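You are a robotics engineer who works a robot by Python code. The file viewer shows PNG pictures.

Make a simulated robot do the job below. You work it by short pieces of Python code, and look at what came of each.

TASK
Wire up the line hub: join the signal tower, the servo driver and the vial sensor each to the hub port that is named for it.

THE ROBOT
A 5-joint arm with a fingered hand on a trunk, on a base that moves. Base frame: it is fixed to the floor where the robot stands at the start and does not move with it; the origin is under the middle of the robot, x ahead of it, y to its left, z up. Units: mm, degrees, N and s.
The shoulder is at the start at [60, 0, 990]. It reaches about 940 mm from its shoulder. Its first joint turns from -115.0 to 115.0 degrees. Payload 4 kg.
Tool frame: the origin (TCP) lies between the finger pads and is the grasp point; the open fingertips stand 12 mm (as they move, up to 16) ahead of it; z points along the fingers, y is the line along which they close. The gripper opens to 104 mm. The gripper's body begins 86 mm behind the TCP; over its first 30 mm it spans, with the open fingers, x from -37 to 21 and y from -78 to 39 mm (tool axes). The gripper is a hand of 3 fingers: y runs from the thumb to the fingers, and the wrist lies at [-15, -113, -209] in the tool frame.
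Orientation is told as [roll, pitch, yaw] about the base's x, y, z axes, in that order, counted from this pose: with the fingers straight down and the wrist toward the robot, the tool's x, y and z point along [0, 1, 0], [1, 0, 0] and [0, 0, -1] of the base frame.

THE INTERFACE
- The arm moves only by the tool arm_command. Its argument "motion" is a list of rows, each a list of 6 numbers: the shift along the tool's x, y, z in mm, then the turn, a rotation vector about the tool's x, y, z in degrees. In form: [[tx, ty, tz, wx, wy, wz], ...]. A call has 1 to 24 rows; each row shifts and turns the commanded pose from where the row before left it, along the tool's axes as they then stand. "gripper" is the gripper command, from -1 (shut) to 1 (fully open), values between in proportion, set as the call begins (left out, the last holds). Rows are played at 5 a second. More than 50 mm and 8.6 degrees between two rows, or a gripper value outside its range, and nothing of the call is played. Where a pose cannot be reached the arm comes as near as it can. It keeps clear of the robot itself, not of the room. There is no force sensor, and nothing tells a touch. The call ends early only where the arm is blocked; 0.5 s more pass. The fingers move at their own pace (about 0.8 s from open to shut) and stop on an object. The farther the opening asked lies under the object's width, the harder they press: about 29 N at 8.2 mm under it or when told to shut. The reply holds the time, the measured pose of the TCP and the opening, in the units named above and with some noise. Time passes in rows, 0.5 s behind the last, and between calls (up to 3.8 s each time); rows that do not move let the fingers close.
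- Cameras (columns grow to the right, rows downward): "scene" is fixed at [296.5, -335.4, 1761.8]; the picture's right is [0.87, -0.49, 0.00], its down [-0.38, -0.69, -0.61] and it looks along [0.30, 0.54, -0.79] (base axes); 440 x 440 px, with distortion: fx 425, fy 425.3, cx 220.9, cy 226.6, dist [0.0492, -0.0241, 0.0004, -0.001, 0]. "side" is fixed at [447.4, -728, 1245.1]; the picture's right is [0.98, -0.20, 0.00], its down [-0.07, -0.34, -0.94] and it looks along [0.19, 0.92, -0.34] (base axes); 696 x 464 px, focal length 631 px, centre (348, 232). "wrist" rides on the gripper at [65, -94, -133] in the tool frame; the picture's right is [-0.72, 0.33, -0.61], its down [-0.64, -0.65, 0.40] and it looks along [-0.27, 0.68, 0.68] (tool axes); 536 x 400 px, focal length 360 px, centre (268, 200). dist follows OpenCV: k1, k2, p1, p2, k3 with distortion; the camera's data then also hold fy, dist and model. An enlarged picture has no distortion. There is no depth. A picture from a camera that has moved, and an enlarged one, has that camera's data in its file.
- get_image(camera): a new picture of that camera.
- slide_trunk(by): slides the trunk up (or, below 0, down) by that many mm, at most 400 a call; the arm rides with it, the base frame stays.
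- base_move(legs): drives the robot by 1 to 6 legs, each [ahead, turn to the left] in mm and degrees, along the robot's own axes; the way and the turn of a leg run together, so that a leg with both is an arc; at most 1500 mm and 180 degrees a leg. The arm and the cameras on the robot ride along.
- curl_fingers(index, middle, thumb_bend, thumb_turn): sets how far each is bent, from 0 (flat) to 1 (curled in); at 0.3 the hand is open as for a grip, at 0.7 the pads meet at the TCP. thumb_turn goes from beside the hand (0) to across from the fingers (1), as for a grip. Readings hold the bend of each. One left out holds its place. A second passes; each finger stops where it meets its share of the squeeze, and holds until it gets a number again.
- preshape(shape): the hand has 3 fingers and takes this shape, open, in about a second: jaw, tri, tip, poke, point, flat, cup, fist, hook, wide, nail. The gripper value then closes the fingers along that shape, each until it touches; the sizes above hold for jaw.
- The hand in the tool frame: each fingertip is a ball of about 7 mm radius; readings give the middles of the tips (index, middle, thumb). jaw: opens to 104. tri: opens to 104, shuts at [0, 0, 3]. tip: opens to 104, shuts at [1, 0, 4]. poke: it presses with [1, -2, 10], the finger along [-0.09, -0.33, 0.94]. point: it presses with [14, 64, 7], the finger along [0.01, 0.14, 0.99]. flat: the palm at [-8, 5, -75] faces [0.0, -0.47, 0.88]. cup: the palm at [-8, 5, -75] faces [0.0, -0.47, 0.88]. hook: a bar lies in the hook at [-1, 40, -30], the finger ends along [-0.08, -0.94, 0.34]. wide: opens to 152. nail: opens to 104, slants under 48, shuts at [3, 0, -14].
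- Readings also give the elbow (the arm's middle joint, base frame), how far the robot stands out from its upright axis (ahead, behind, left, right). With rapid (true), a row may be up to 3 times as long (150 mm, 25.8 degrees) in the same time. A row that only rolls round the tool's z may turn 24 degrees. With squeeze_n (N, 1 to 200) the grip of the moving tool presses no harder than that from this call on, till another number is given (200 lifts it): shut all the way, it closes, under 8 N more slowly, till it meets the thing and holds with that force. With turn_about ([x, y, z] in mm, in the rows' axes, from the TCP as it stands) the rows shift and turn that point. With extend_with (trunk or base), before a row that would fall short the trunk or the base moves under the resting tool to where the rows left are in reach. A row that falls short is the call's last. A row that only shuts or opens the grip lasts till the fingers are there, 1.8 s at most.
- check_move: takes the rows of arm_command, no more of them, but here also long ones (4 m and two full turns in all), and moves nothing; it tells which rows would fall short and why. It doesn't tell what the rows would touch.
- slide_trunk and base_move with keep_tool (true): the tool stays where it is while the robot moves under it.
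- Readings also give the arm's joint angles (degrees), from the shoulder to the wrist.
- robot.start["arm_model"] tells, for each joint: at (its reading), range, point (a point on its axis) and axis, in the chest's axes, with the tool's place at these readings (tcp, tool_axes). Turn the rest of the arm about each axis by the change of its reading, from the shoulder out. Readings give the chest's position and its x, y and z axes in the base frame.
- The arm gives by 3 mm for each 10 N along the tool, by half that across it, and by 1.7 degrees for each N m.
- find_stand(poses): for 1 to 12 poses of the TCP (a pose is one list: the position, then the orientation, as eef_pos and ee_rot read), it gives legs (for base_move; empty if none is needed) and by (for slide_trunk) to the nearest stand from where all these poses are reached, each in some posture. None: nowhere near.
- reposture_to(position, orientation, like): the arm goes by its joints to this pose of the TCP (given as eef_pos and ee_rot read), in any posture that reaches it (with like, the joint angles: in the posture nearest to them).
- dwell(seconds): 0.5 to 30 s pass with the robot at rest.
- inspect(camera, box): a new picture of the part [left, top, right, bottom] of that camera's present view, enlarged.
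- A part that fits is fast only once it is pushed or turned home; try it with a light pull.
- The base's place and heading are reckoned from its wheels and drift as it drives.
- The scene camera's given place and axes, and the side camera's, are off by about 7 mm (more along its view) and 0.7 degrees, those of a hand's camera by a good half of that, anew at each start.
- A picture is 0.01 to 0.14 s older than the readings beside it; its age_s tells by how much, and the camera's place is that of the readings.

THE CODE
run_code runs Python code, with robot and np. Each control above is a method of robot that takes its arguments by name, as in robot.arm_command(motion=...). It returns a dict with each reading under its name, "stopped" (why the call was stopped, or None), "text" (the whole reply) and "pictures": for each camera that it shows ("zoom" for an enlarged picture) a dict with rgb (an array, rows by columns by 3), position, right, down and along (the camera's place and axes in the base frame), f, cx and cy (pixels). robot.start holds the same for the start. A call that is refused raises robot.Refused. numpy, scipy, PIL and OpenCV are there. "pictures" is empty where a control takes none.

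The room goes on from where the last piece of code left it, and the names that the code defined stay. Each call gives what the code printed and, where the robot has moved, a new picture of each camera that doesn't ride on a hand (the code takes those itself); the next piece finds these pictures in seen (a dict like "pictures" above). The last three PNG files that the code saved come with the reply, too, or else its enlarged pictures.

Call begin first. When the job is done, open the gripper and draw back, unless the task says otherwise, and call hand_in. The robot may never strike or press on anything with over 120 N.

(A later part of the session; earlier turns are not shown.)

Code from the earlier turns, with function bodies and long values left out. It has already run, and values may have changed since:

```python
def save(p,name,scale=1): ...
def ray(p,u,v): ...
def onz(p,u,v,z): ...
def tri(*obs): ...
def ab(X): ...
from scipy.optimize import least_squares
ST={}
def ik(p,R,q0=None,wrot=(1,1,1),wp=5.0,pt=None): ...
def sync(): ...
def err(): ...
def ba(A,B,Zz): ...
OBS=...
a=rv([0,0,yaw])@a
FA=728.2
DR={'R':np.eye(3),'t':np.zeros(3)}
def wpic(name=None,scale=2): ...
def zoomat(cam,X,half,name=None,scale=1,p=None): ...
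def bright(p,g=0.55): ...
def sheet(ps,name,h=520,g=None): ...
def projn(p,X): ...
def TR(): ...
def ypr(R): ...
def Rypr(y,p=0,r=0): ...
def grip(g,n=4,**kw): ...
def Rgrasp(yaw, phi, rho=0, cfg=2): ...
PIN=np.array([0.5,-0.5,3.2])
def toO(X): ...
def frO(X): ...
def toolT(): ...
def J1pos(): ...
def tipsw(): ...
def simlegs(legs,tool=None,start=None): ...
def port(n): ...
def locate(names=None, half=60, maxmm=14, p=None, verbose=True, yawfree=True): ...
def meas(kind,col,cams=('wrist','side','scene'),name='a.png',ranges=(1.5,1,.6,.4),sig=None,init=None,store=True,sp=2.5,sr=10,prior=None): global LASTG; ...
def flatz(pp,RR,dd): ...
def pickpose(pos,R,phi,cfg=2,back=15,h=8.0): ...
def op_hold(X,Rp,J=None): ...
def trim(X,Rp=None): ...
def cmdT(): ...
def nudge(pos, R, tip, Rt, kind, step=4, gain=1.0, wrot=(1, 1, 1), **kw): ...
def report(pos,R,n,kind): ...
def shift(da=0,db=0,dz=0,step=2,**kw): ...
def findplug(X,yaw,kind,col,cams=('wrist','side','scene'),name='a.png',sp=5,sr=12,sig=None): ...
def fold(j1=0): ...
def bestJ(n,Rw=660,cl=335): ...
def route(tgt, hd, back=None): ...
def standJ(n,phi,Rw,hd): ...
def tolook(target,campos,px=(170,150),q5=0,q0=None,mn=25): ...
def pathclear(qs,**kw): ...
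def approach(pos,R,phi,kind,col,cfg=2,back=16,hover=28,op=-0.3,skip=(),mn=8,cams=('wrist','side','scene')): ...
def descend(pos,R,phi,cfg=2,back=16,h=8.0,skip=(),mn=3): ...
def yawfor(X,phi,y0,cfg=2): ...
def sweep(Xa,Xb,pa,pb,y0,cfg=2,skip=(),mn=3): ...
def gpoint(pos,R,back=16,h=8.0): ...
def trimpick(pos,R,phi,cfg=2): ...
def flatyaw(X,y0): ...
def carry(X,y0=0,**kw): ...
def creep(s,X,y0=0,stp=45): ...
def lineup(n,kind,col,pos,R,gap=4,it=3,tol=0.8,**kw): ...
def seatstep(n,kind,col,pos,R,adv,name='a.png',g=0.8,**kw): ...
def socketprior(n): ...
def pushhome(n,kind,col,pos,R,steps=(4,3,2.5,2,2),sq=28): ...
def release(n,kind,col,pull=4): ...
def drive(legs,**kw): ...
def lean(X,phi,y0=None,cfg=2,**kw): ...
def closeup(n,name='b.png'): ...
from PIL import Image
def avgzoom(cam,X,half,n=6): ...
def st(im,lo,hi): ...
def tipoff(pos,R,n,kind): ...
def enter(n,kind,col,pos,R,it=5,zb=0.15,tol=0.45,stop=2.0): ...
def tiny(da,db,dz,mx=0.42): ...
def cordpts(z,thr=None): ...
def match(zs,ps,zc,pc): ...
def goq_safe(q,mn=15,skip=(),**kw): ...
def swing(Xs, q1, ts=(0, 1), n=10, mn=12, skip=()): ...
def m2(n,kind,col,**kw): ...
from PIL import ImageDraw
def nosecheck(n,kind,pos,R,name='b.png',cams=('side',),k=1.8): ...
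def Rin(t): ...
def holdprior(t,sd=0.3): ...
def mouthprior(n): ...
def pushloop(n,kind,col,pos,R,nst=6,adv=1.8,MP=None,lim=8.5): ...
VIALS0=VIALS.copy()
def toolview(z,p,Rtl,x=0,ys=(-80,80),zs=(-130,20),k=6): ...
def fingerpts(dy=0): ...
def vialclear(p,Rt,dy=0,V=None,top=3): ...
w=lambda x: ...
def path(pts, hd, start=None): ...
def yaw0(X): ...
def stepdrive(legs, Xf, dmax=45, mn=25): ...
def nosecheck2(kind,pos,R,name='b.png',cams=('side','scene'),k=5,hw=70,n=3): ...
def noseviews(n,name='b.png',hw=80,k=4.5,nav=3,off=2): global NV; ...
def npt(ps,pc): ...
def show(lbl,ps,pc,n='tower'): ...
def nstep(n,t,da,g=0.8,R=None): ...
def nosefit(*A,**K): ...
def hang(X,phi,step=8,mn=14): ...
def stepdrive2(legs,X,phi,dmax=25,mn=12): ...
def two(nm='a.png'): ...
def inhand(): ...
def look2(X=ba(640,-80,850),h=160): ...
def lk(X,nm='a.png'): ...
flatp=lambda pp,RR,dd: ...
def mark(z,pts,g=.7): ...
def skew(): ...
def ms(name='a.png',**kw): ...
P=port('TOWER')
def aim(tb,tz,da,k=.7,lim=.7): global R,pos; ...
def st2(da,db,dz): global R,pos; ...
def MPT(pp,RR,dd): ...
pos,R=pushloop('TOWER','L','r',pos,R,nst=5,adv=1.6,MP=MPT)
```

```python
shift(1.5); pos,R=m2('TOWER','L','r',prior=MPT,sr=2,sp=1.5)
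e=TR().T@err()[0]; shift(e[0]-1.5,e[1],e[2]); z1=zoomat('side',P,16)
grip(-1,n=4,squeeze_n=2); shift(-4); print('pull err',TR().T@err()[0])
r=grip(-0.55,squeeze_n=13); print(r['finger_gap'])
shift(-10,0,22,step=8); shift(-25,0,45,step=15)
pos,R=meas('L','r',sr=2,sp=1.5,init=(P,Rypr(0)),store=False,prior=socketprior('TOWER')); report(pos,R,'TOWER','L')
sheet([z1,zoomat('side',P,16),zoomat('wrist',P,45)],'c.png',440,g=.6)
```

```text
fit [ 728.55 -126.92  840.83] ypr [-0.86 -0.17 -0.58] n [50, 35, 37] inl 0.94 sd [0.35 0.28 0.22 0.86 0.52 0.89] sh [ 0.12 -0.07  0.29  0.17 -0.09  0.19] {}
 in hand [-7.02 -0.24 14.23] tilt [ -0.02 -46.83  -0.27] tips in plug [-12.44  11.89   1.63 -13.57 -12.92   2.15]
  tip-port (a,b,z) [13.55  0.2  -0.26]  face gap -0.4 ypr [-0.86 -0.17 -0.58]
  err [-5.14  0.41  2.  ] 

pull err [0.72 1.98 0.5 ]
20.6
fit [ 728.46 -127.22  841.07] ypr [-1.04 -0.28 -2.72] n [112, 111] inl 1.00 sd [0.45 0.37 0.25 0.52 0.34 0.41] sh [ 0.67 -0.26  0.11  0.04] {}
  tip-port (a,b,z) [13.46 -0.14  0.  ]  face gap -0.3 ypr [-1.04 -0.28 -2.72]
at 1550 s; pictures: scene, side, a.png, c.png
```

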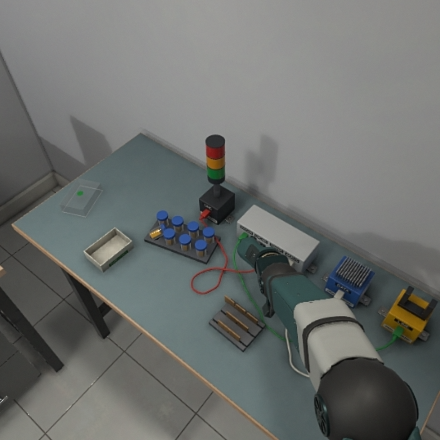

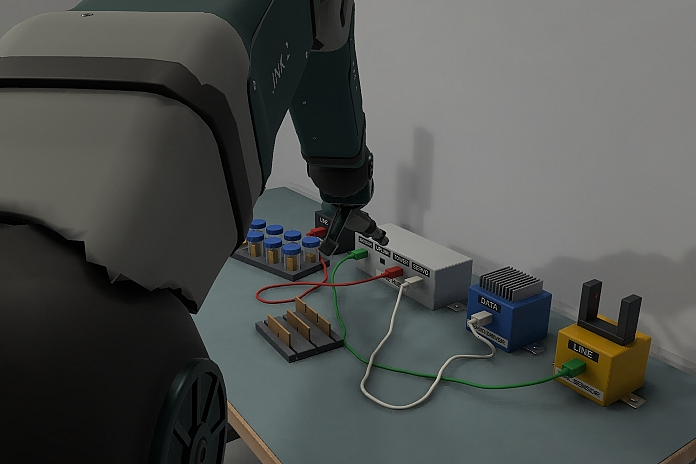

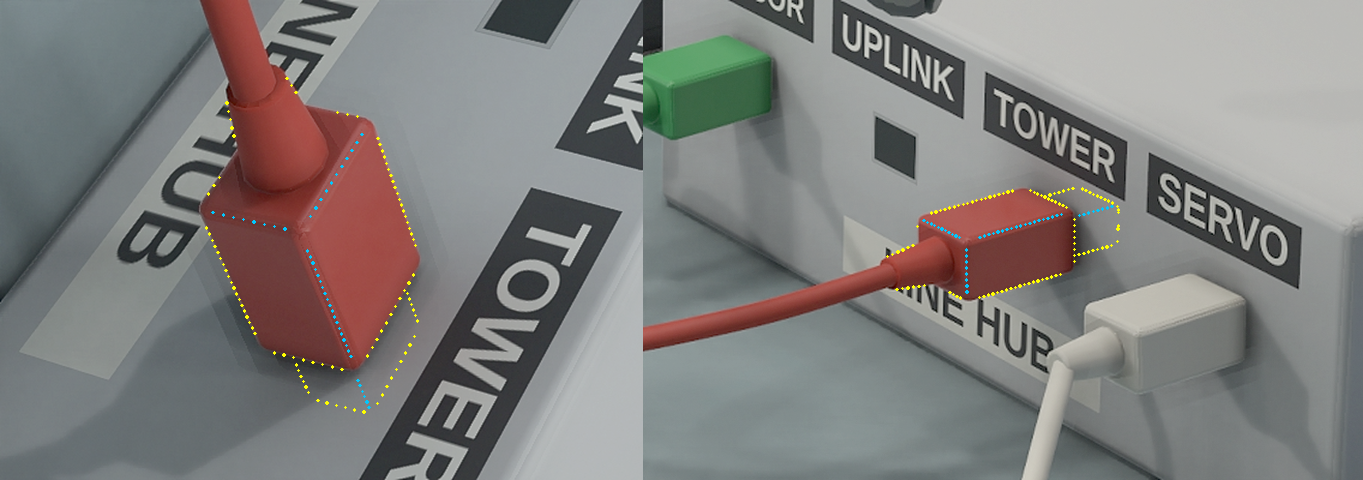

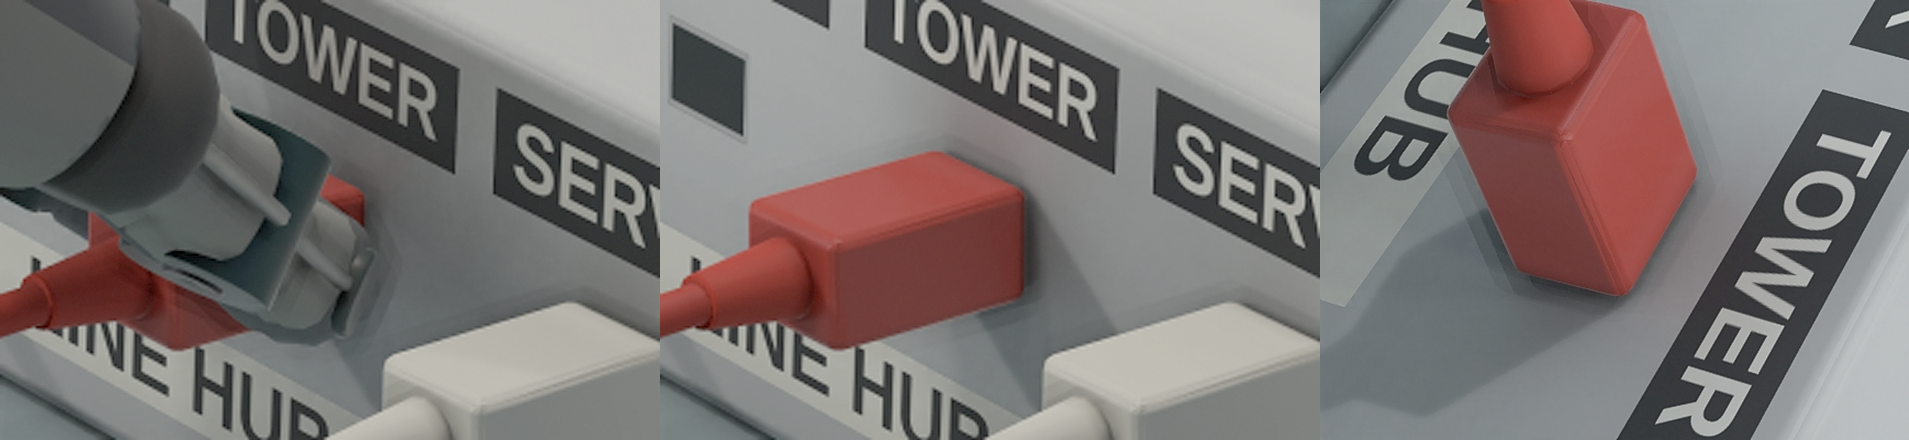

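```python
OBS['plug_TOWER']=(690,728,-136,-119,848)
lean(ba(640,-170,1020),45,step=20)
V0=ba(595,165,830)
zs=zoomat('side',V0,30); zc=zoomat('scene',V0,22); sheet([zs,zc],'a.png',640,g=.7)
```

```text
at 1552 s; pictures: scene, side, a.png
```

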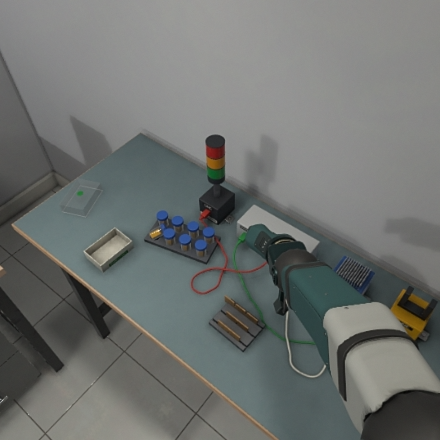

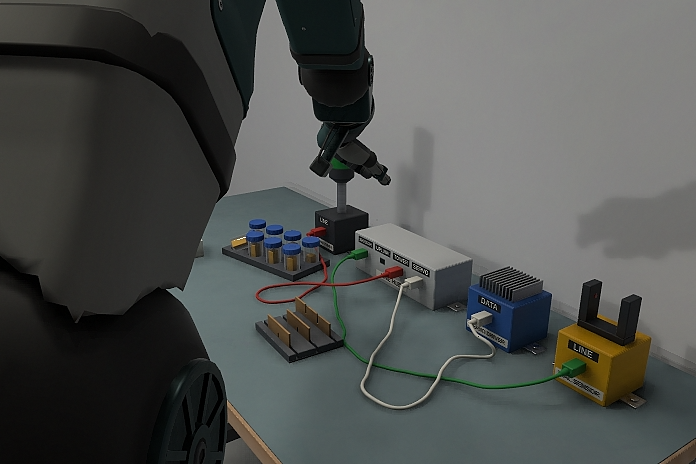

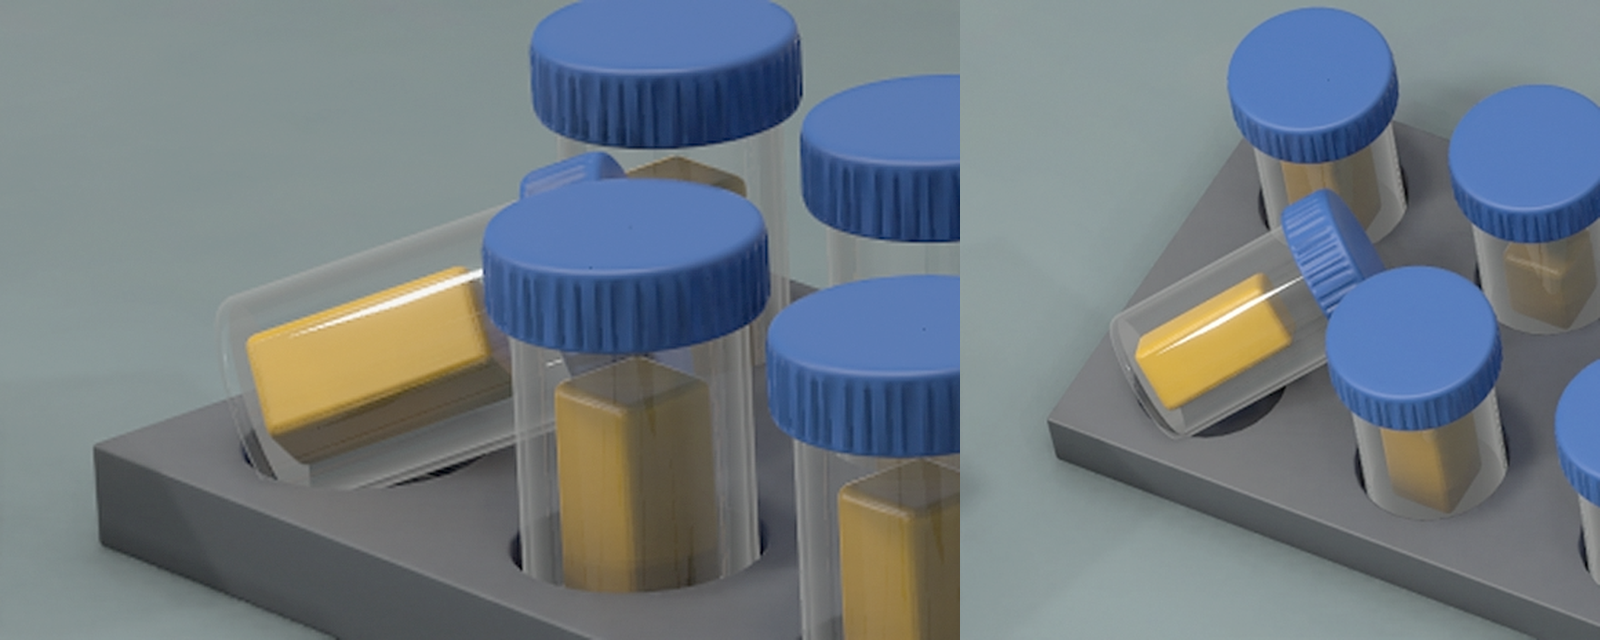

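```python
def cylpts(B,u,r,s0,s1,c,n=36):
    # outline points of a cylinder (rings + silhouette lines) for drawing
    e1=np.cross(u,[0,0,1.]); 
    if np.linalg.norm(e1)<1e-3: e1=np.array([1.,0,0])
    e1/=np.linalg.norm(e1); e2=np.cross(u,e1); th=np.linspace(0,2*np.pi,n,endpoint=False)
    ring=np.cos(th)[:,None]*e1+np.sin(th)[:,None]*e2
    sdir=np.cross(u,c-B); sdir/=np.linalg.norm(sdir); ss=np.linspace(s0,s1,max(3,int((s1-s0)/3)))
    return np.vstack([B+u*s0+r*ring,B+u*s1+r*ring,B+ss[:,None]*u+r*sdir,B+ss[:,None]*u-r*sdir])
VD=dict(r=14.0,rc=16.3,L=49.5,hc=10.0)
def drawvial(z,B,u,h=640,g=.7,extra=()):
    s=h/z['rgb'].shape[0]; im=Image.fromarray(np.asarray(bright(z,g)['rgb'])).resize((int(z['rgb'].shape[1]*s),h),Image.LANCZOS); dr=ImageDraw.Draw(im)
    for BB,uu in [(B,u)]+list(extra):
        for Pn,col in((cylpts(BB,uu,VD['r'],0,VD['L']-VD['hc'],z['position']),(255,255,0)),(cylpts(BB,uu,VD['rc'],VD['L']-VD['hc'],VD['L'],z['position']),(255,0,0))):
            for x,y_ in (projn(z,Pn)+.5)*s: dr.ellipse([x-1.2,y_-1.2,x+1.2,y_+1.2],fill=col)
    return {'rgb':np.asarray(im)}
def udir(hd,el): return ba(np.cos(np.radians(hd))*np.cos(np.radians(el)),np.sin(np.radians(hd))*np.cos(np.radians(el)),np.sin(np.radians(el)))
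k1=464/640; k2=440/640
Bb,e=tri((zs,262*k1,385*k1),(zc,(1150-960)*k2,375*k2)); print(ab(Bb),e)
Bt,e=tri((zs,500*k1,300*k1),(zc,(1280-960)*k2,307*k2)); print(ab(Bt),e); d=ab(Bt)-ab(Bb); print(np.degrees(np.arctan2(d[1],d[0])),np.degrees(np.arcsin(d[2]/np.linalg.norm(d))))
U=(Bt-Bb)/np.linalg.norm(Bt-Bb); UP=np.array([0,0,1.])
ex=[(ba(*VIALS0[i][:2],853-VD['L']),UP) for i in (1,4)]
sheet([drawvial(zs,Bb,U,extra=ex),drawvial(zc,Bb,U,extra=ex)],'a.png',640)
fold(0); print(ab(toolT()[0]))
```

```text
[574.96 180.75 821.99] [0.0, 0.0]
[598.04 165.97 832.1 ] [0.8, 0.8]
-32.65578698410892 20.2397655936778
fold clear (172.1, 'tip0', 'hub')
[ 472.06 -602.61 1071.6 ]
at 1558 s; pictures: scene, side, a.png
```

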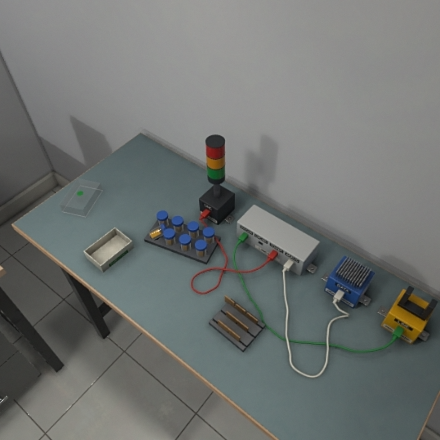

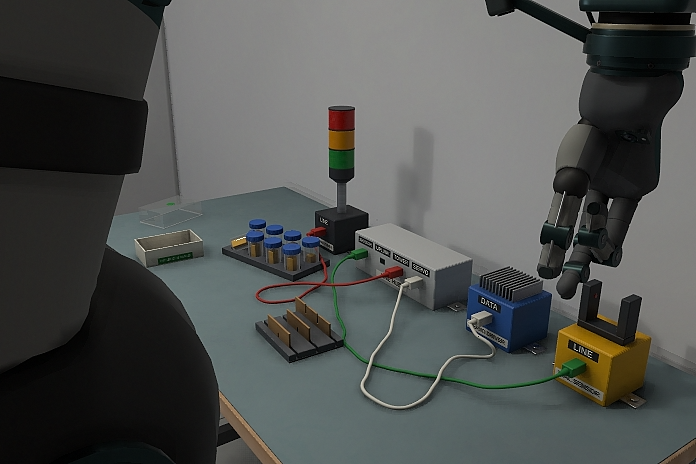

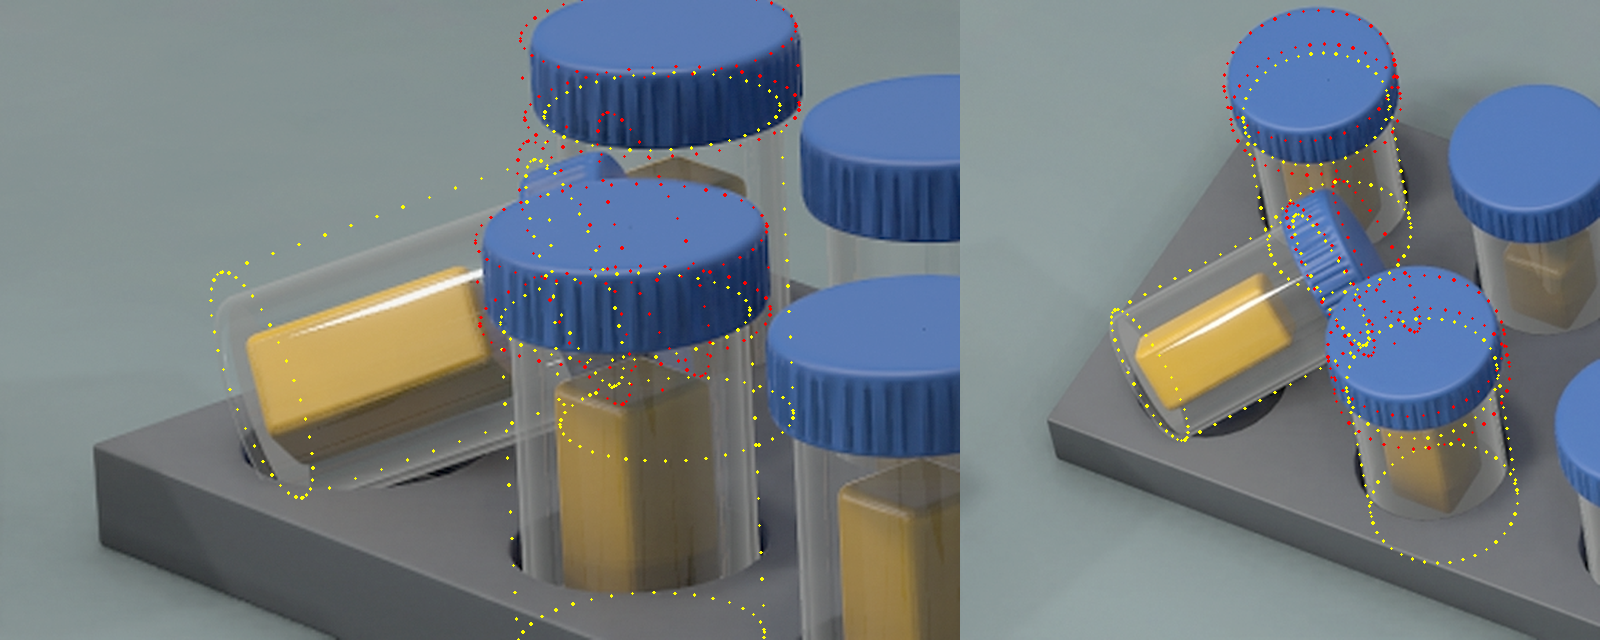

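```python
legs=[(-18,0),(0,77),(248,0),(0,-42)]
print(simlegs(legs))
goq_safe([40,5,118,57,0.],step=45,astep=8)
drive(legs[:1]); drive(legs[1:2]); 
goq_safe([60,5,118,57,0.],step=45,astep=8)
drive(legs[2:3]); drive(legs[3:]); print(ab(frO(J1pos())))
```

```text
end [  67.47 -444.05   44.86] min dist {'tabletop': 299, 'legR': 354} 
[  67.47 -444.05   44.86]
clear (249.3, 'tip0', 'table')
base [  54.63 -692.26    9.76] q [ 40.1   5.7 117.4  57.1  -0.2] tool [ 423.94 -845.34 1072.2 ]
base [  52.87 -693.19   88.26] q [ 40.1   5.7 117.4  57.1  -0.3] tool [ 277.13 -358.23 1072.1 ]
clear (251.5, 'tip0', 'table')
base [  61.63 -448.72   88.46] q [ 60.1   4.9 117.9  57.5   0.1] tool [ 361.25 -209.12 1075.7 ]
base [  62.11 -444.18   46.26] q [ 60.2   5.  117.9  57.4   0.1] tool [ 443.55 -472.52 1075.4 ]
[ 102.78 -402.78 1036.7 ]
at 1570 s; pictures: scene, side
```

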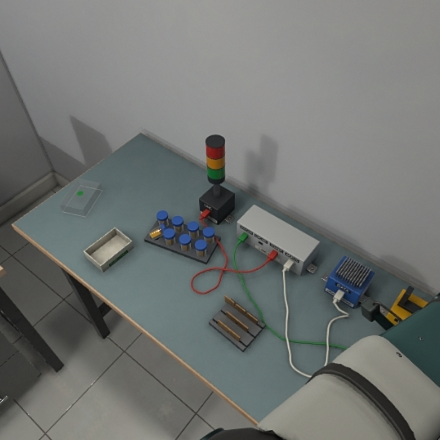

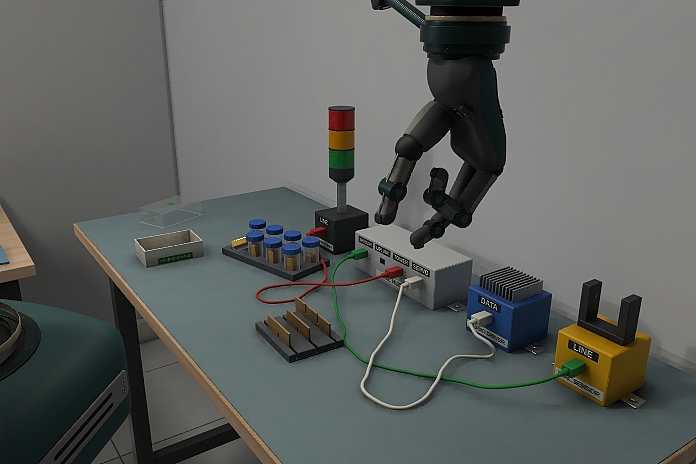

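```python
X=ba(600,-130,985); y=yawfor(X,35,-25); q,e1,e2=ik(toO(X),DR['R']@Rgrasp(y,35),q0=np.array([15,40,100,0,-50.]),pt=PIN); print(y,q,e1,e2)
goq_safe(q,step=40,astep=7); sync()
locate(maxmm=25); locate(); wpic('b.png')
```

```text
-22.124037853279642 [ 15.49  23.83 119.99 -12.95 -49.32] [ 0. -0. -0.] [0. 0. 0.]
clear (137.1, 'tip2', 'tray')
locate ['pUPLINK', 'lSENSOR', 'lUPLINK', 'lTOWER', 'lSERVO'] shift [ 1.94 -4.16 -1.39] yaw -0.31 res [0.18 0.24 0.11 0.14 0.13]
locate ['pUPLINK', 'lSENSOR', 'lUPLINK', 'lTOWER', 'lSERVO'] shift [ 0.    0.   -1.39] yaw -0.01 res [0.22 0.11 0.08 0.15 0.16]
at 1574 s; pictures: scene, side, b.png
```

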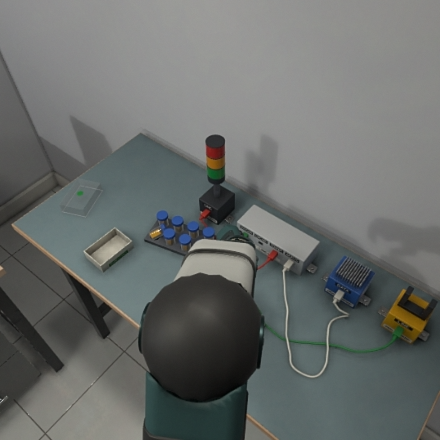

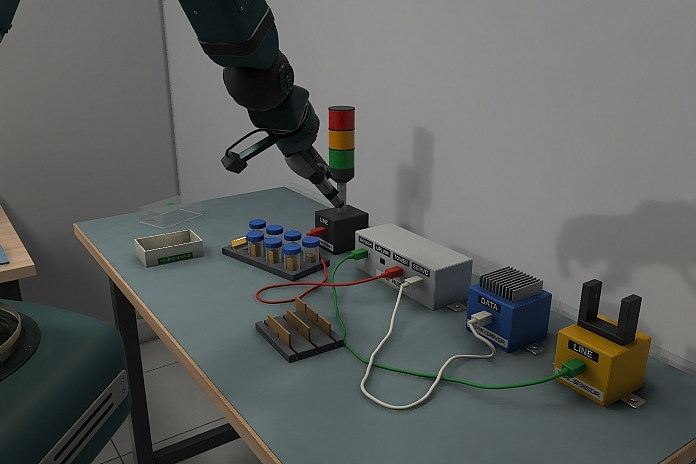

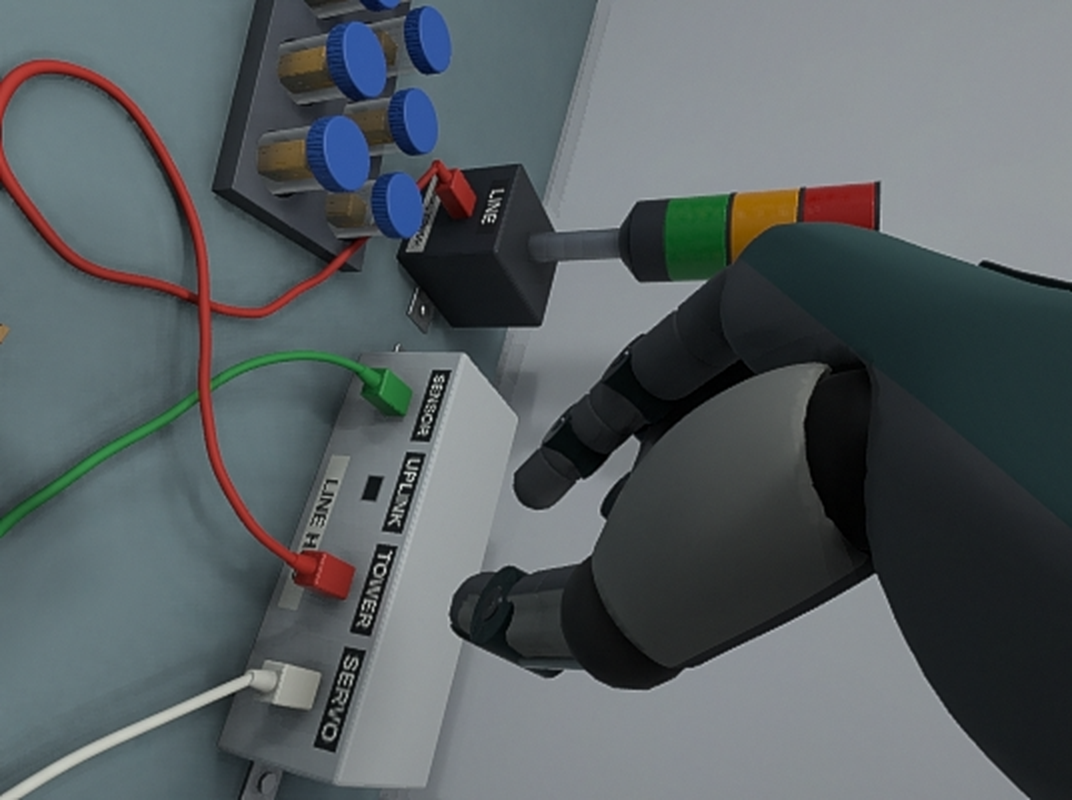

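```python
r=grip(-0.28,n=4,squeeze_n=6); print(r['finger_gap'],ST['tips'])
lean(ba(590,100,960),15,step=25)
y=lean(ba(588,172,905),9,step=20); print(y,ST['q'])
Bb=ba(575.3,180.5,819.6); U=udir(-31,19.5); VD.update(r=13.7,rc=15.8)
def vv(B,u,X=None,name='a.png',extra=(),hw=75,hs=30):
    X=B+u*25 if X is None else X
    zw=zoomat('wrist',X,hw); zs=zoomat('side',X,hs); sheet([drawvial(zw,B,u,extra=extra),drawvial(zs,B,u,extra=extra)],name,640); return zw,zs
zw,zs=vv(Bb,U,extra=ex); wpic('b.png')
```

```text
31.2 [[ -0.2  25.    5.5]
 [ -8.8  -4.1 -46.8]
 [ -0.5 -26.2   2.6]]
-28.911026465215162 [ -3.1  61.2  59.8  20.9 -14.7]
at 1587 s; pictures: scene, side, a.png, b.png
```

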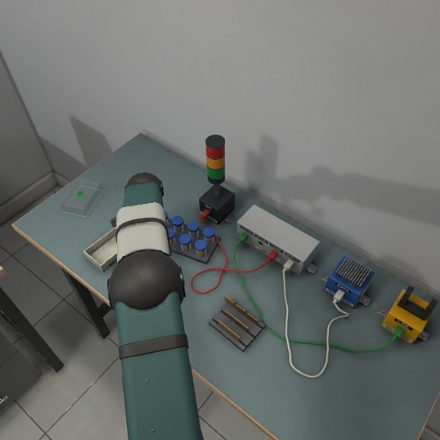

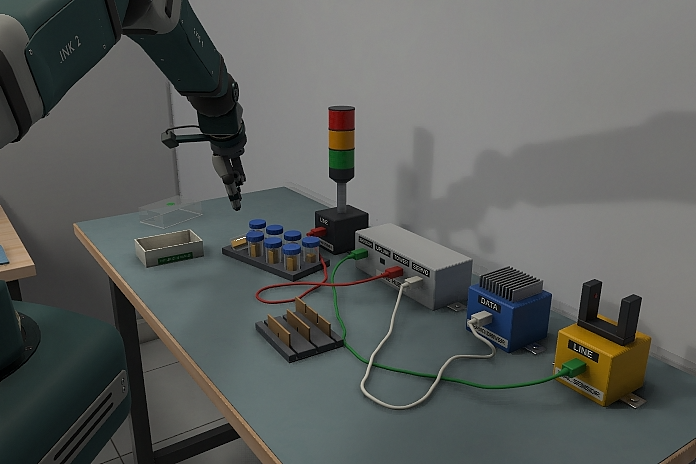

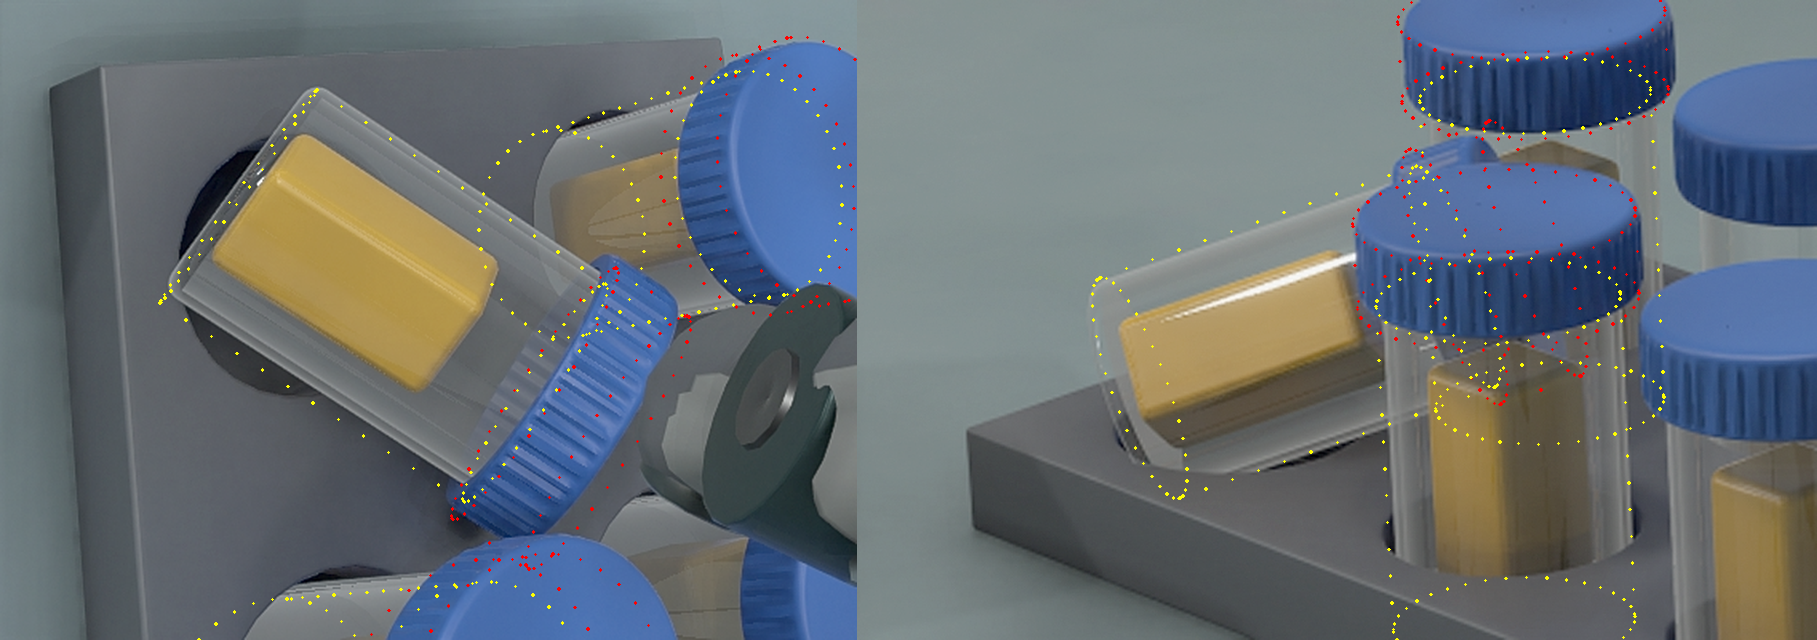

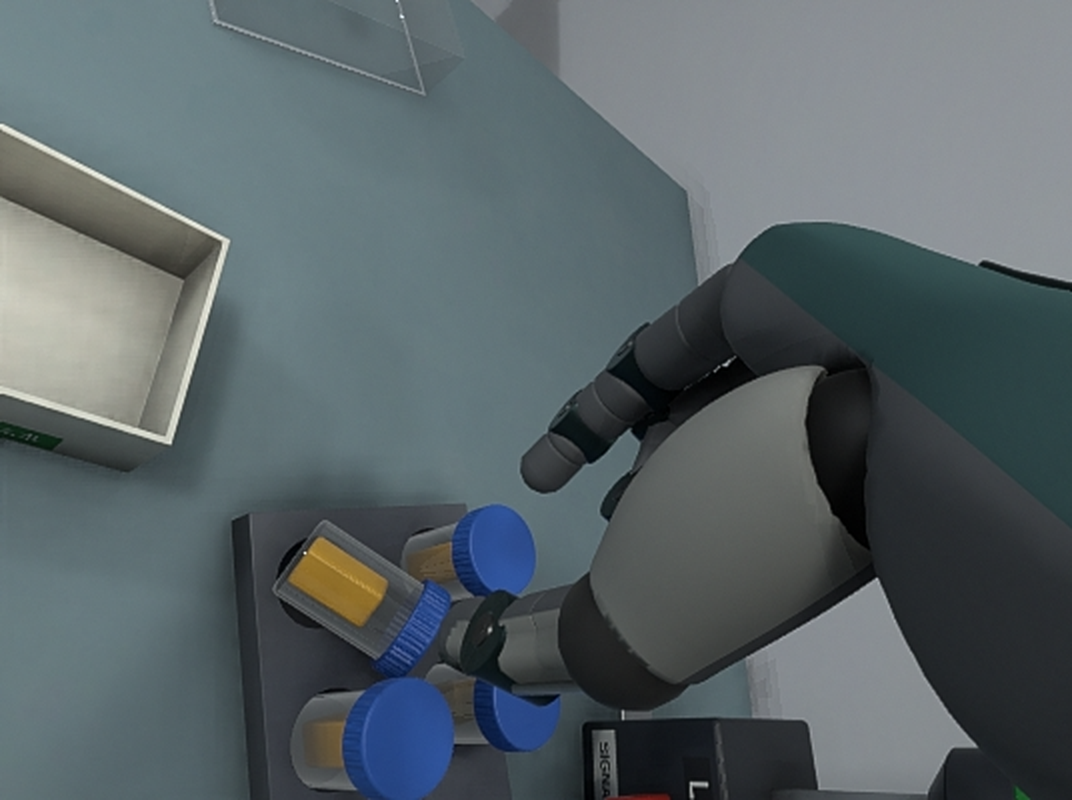

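```python
kw_=400/640; ks_=464/640
def rdir(z,u,v):
    o=ray(z,u,v); o=np.array(o[1] if isinstance(o,tuple) else o); return o/np.linalg.norm(o)
sil=[(zw,330,92),(zw,596,272),(zw,180,302),(zw,468,478)]
sil=[(z,u*kw_,v*kw_) for z,u,v in sil]+[(zs,u*ks_,v*ks_) for u,v in [(248,282),(530,184),(403,458),(528,420)]]
bot=[(zw,310*kw_,90*kw_),(zw,170*kw_,275*kw_),(zs,231*ks_,310*ks_)]
capt=[(zw,678*kw_,305*kw_),(zw,560*kw_,505*kw_)]
def resv(x):
    B=ba(*x[:3]); u=udir(x[3],x[4]); o=[]
    for z,uu,v_ in sil:
        d=rdir(z,uu,v_); n=np.cross(d,u); n/=np.linalg.norm(n); o.append(abs((B-z['position'])@n)-x[5])
    for pts,s0,rr in((bot,0,x[5]),(capt,x[6],x[5]+2.2)):
        for z,uu,v_ in pts:
            ring=cylpts(B+u*s0,u,rr,0,1,z['position'],n=720)[:720]; d=rdir(z,uu,v_); w_=ring-z['position']; o.append(0.5*np.linalg.norm(w_-np.outer(w_@d,d),axis=1).min())
    return np.array(o)
s=least_squares(resv,[575.3,180.5,819.6,-31,19.5,13.5,48.5],diff_step=1e-4); print(s.x,s.fun)
Bb=ba(*s.x[:3]); U=udir(s.x[3],s.x[4]); VD.update(r=s.x[5],rc=s.x[5]+2.3,L=s.x[6],hc=9)
sheet([drawvial(zw,Bb,U),drawvial(zs,Bb,U)],'a.png',640)
VV=np.array([v[:2] for v in VIALS0])[1:]
for sg in (12,14,16,18):
    Xg=Bb+U*sg+[0,0,0.5]
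    for ph in (6,10,14):
        y=yawfor(Xg,ph,-29); Rg=Rgrasp(y,ph); print(sg,ph,ab(Xg),'%.1f'%y,vialclear(Xg-Rg@PIN,Rg,dy=11,V=VV,top=2))
```

```text
[575.04 181.77 819.33 -29.72  18.5   13.01  47.98] [ 0.37 -0.09  0.44 -0.13 -0.26 -0.1  -0.4   0.12  0.2   0.06  0.15  0.2   0.17]
12 6 [584.92 176.13 823.64] -32.6 [(9.3, 'idxDIP', 3), (9.3, 'thumbIP', 0)]
12 10 [584.92 176.13 823.64] -27.2 [(7.0, 'thumbIP', 0), (10.7, 'thumb2', 0)]
12 14 [584.92 176.13 823.64] -22.1 [(5.1, 'thumbIP', 0), (9.2, 'thumb2', 0)]
14 6 [586.57 175.19 824.27] -32.8 [(7.3, 'idxDIP', 3), (7.5, 'thumbIP', 0)]
14 10 [586.57 175.19 824.27] -27.4 [(5.2, 'thumbIP', 0), (8.9, 'thumb2', 0)]
14 14 [586.57 175.19 824.27] -22.2 [(3.3, 'thumbIP', 0), (7.4, 'thumb2', 0)]
16 6 [588.21 174.25 824.91] -32.9 [(5.3, 'idxDIP', 3), (5.7, 'thumbIP', 0)]
16 10 [588.21 174.25 824.91] -27.5 [(3.4, 'thumbIP', 0), (7.1, 'thumb2', 0)]
16 14 [588.21 174.25 824.91] -22.3 [(1.5, 'thumbIP', 0), (5.6, 'thumb2', 0)]
18 6 [589.86 173.31 825.54] -33.1 [(3.3, 'idxDIP', 3), (3.8, 'thumbIP', 0)]
18 10 [589.86 173.31 825.54] -27.6 [(1.6, 'thumbIP', 0), (5.3, 'thumb2', 0)]
18 14 [589.86 173.31 825.54] -22.5 [(0.0, 'thumbIP', 0), (3.8, 'thumb2', 0)]
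at 1587 s; pictures: a.png
```

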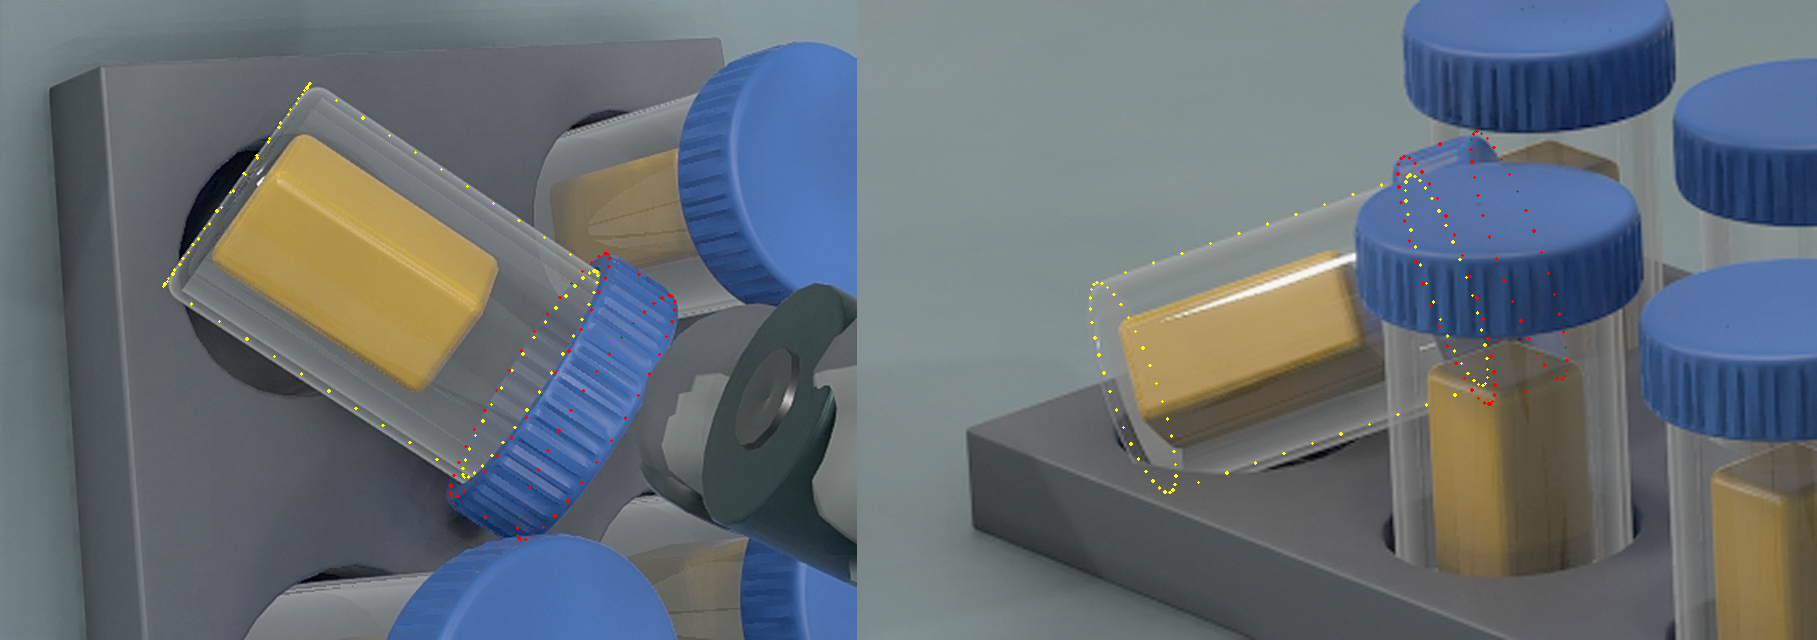

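```python
Cn,e=tri((zw,102*kw_,68*kw_),(zs,110*ks_,429*ks_)); print('plate corner',ab(Cn),e)
PZ=Cn[2]
rim=np.array([ab(onz(zw,u*kw_,v*kw_,PZ))[:2] for u,v in [(265,137),(228,152),(196,195),(180,250),(186,310),(215,362),(250,387),(290,395)]])
sc_=least_squares(lambda x:np.hypot(*(rim-x[:2]).T)-x[2],[583,174,15]); print('hole',sc_.x,sc_.fun); HOLE=sc_.x.copy()
r=grip(-0.36,n=5,squeeze_n=10); print(r['finger_gap'],ST['tips'])
Xg=Bb+U*16; SK=('v0','rackall','table')
y=lean(Xg+[0,0,36],8,step=10,check=(3,SK)); print(y)
zw,zs=vv(Bb,U); print(tipsw(),TR().T@err()[0])
```

```text
plate corner [559.24 192.9  814.21] [0.6, 0.6]
hole [586.6  175.56  14.85] [-0.14  0.3  -0.09 -0.14 -0.05  0.13  0.1  -0.12]
29.8 [[ -0.3  24.    5.4]
 [ -8.8  -4.1 -46.8]
 [  0.1 -25.3   2.5]]
-30.172986846868607
[[600.65 195.49 858.46]
 [587.28 170.34 911.14]
 [575.2  153.24 860.93]] [-0.48  0.42  0.  ]
at 1592 s; pictures: scene, side, a.png
```

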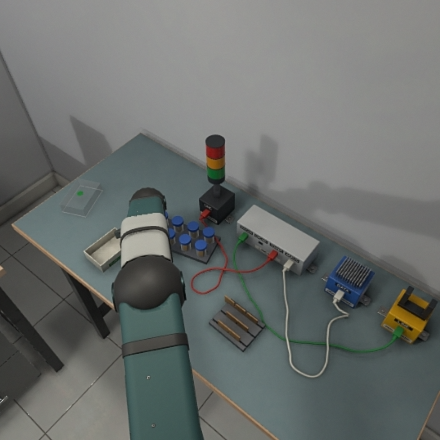

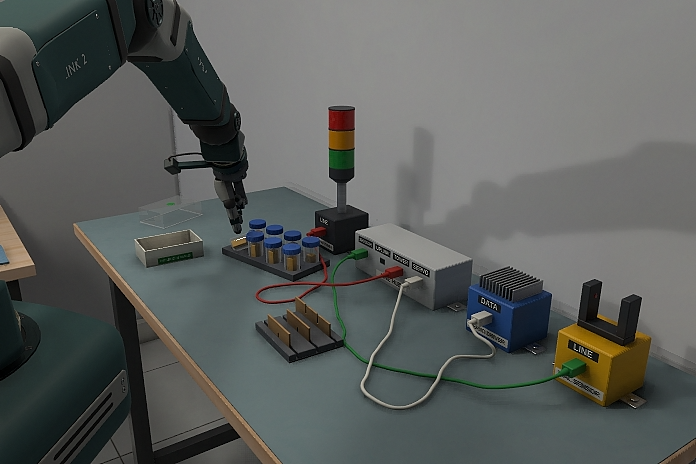

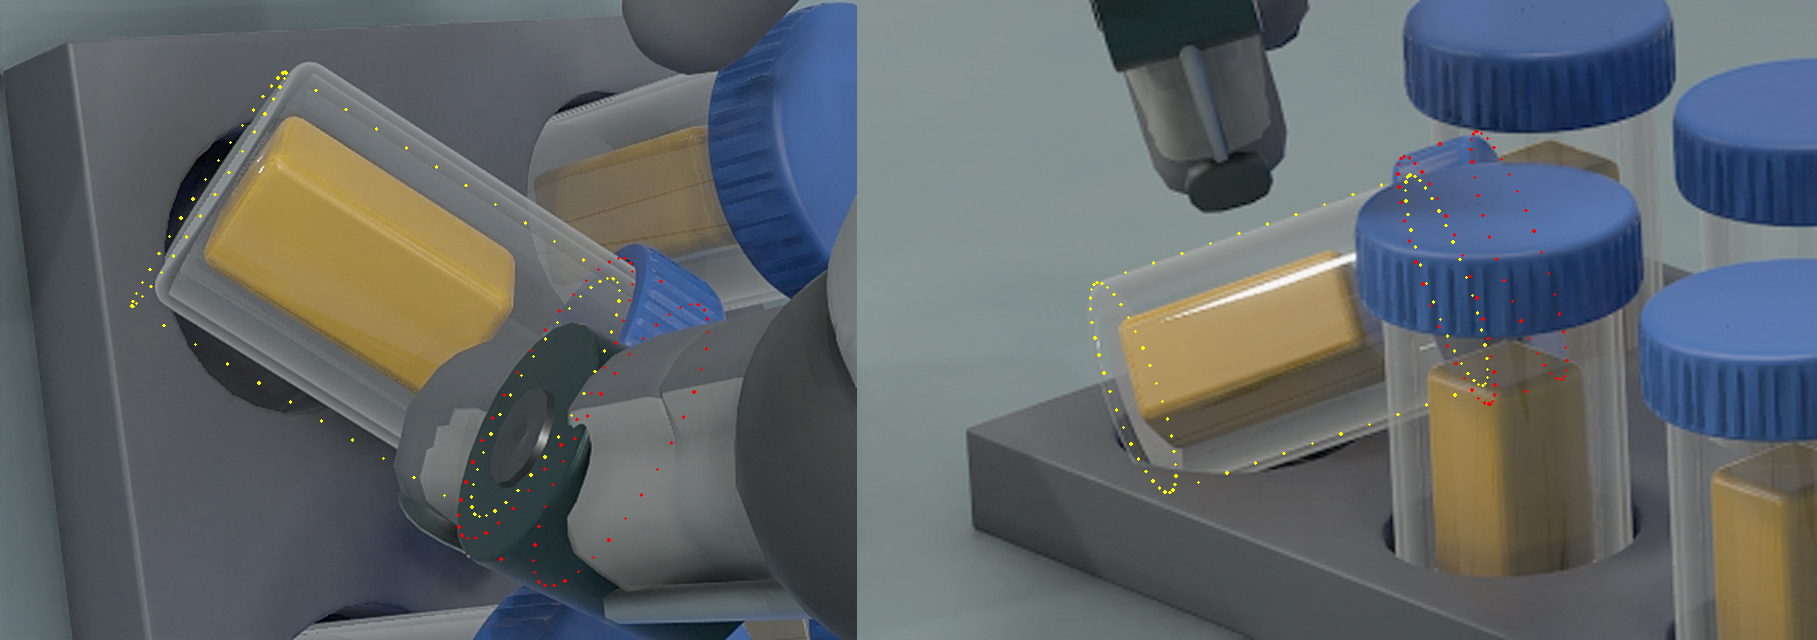

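```python
sil=[(zw,u*kw_,v*kw_) for u,v in [(325,68),(618,252),(170,305),(392,447)]]+[(zs,u*ks_,v*ks_) for u,v in [(248,282),(530,184),(403,458),(528,420)]]
bot=[(zw,292*kw_,68*kw_),(zw,157*kw_,280*kw_),(zs,231*ks_,310*ks_)]; capt=[(zw,722*kw_,305*kw_)]
s=least_squares(resv,s.x,diff_step=1e-4); print(s.x,s.fun)
B2=ba(*s.x[:3]); U2=udir(s.x[3],s.x[4]); Xg=(B2*0.7+Bb*0.3)+U*15.5; print(ab(Xg))
y=lean(Xg+[0,0,14],8,step=6,check=(-1,SK)); print(vialclear(*toolT(),dy=11,V=VV))
zw,zs=vv(B2,U2); print(tipsw(),TR().T@err()[0])
```

```text
[576.53 184.05 818.48 -29.78  18.52  13.21  49.29] [ 0.25  0.45  0.01  0.54 -0.46 -0.3  -0.54 -0.02  0.1   0.25  0.35  0.  ]
[588.85 176.08 823.65]
[(6.9, 'thumbIP', 0), (8.9, 'idxDIP', 3), (10.0, 'idx1', 3)]
[[601.56 198.64 836.44]
 [588.37 173.7  889.26]
 [576.06 156.44 839.17]] [-0.35  1.23  0.5 ]
at 1593 s; pictures: scene, side, a.png
```

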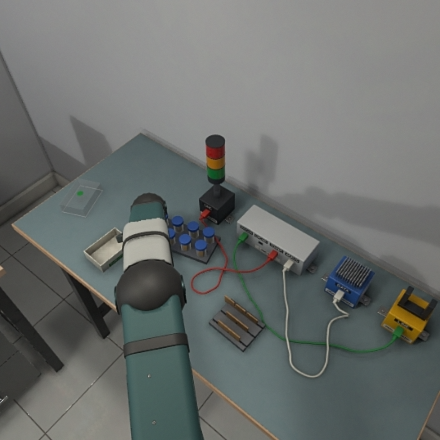

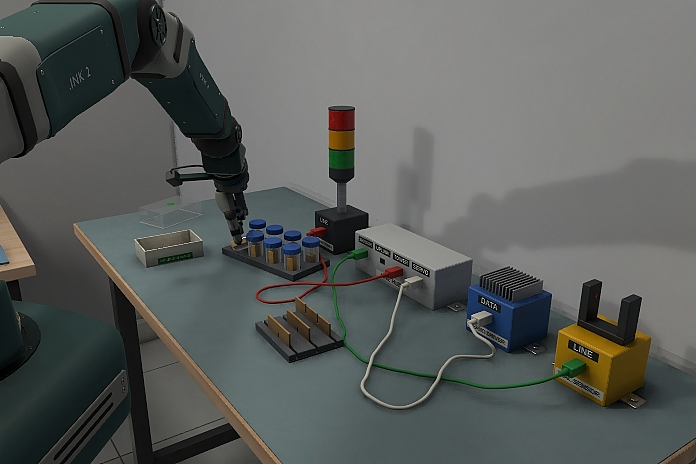

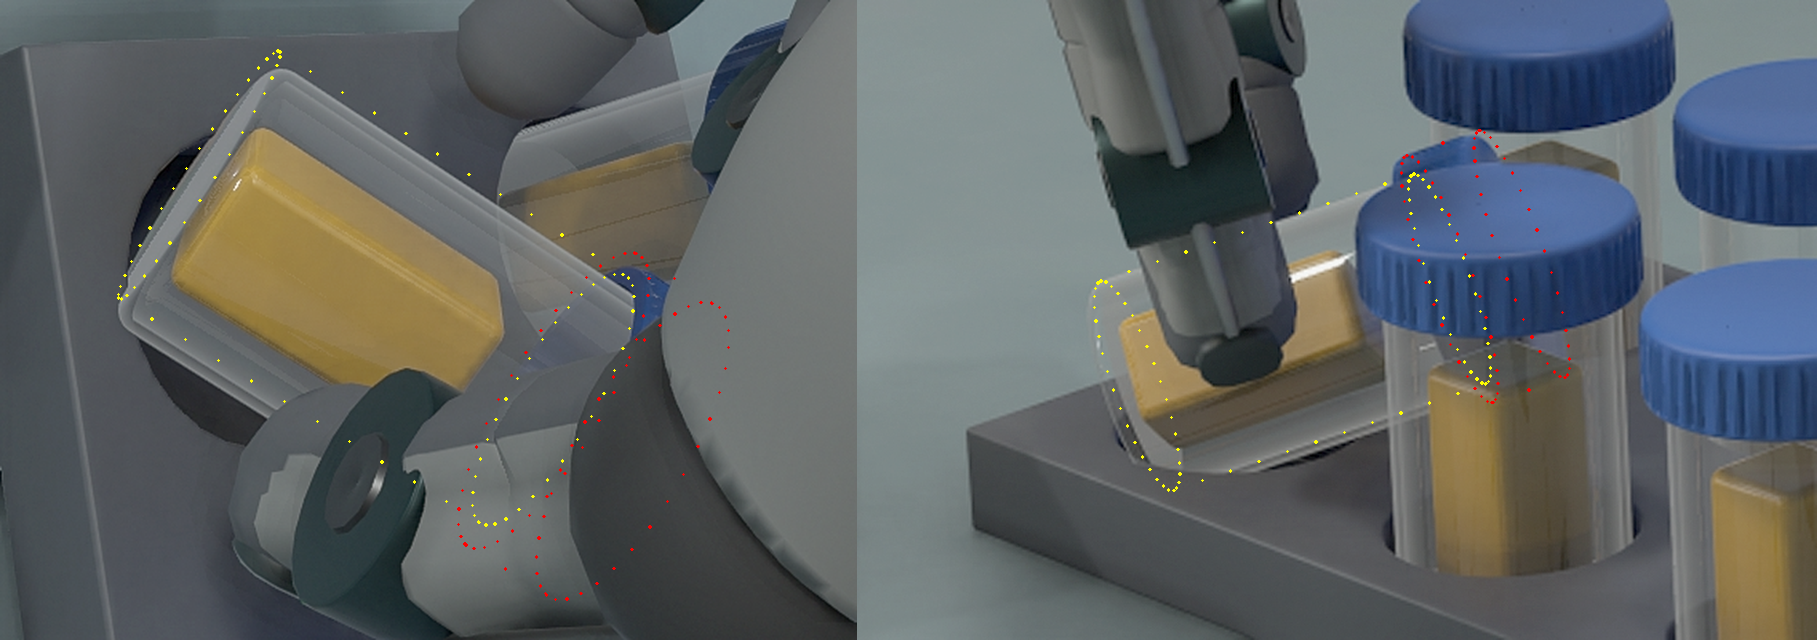

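```python
Bm=B2*0.4+Bb*0.6; Xg=Bm+U*15.5+[0,0,0.3]
y=lean(Xg,8,step=4,check=(-2,SK)); print(vialclear(*toolT(),dy=11,V=VV),tipsw(),TR().T@err()[0])
zw,zs=vv(Bm,U,name='b.png')
r=grip(-1,n=10,squeeze_n=7); print(r['finger_gap'],tipsw())
r=grip(-1,n=3,squeeze_n=11); print(r['finger_gap'],ST['tips'])
zw,zs=vv(Bm,U)
```

```text
[(6.6, 'thumbIP', 0), (9.0, 'idxDIP', 3), (10.0, 'thumb2', 0)] [[600.31 196.76 822.34]
 [587.11 171.82 875.16]
 [574.8  154.56 825.07]] [-0.88  0.48  0.1 ]
20.4 [[596.08 191.7  823.99]
 [586.39 175.58 887.64]
 [578.15 158.86 825.18]]
19.5 [[  1.2  16.9   4.6]
 [ -8.   -1.3 -59.1]
 [  0.2 -18.2   2.9]]
at 1598 s; pictures: scene, side, b.png, a.png
```

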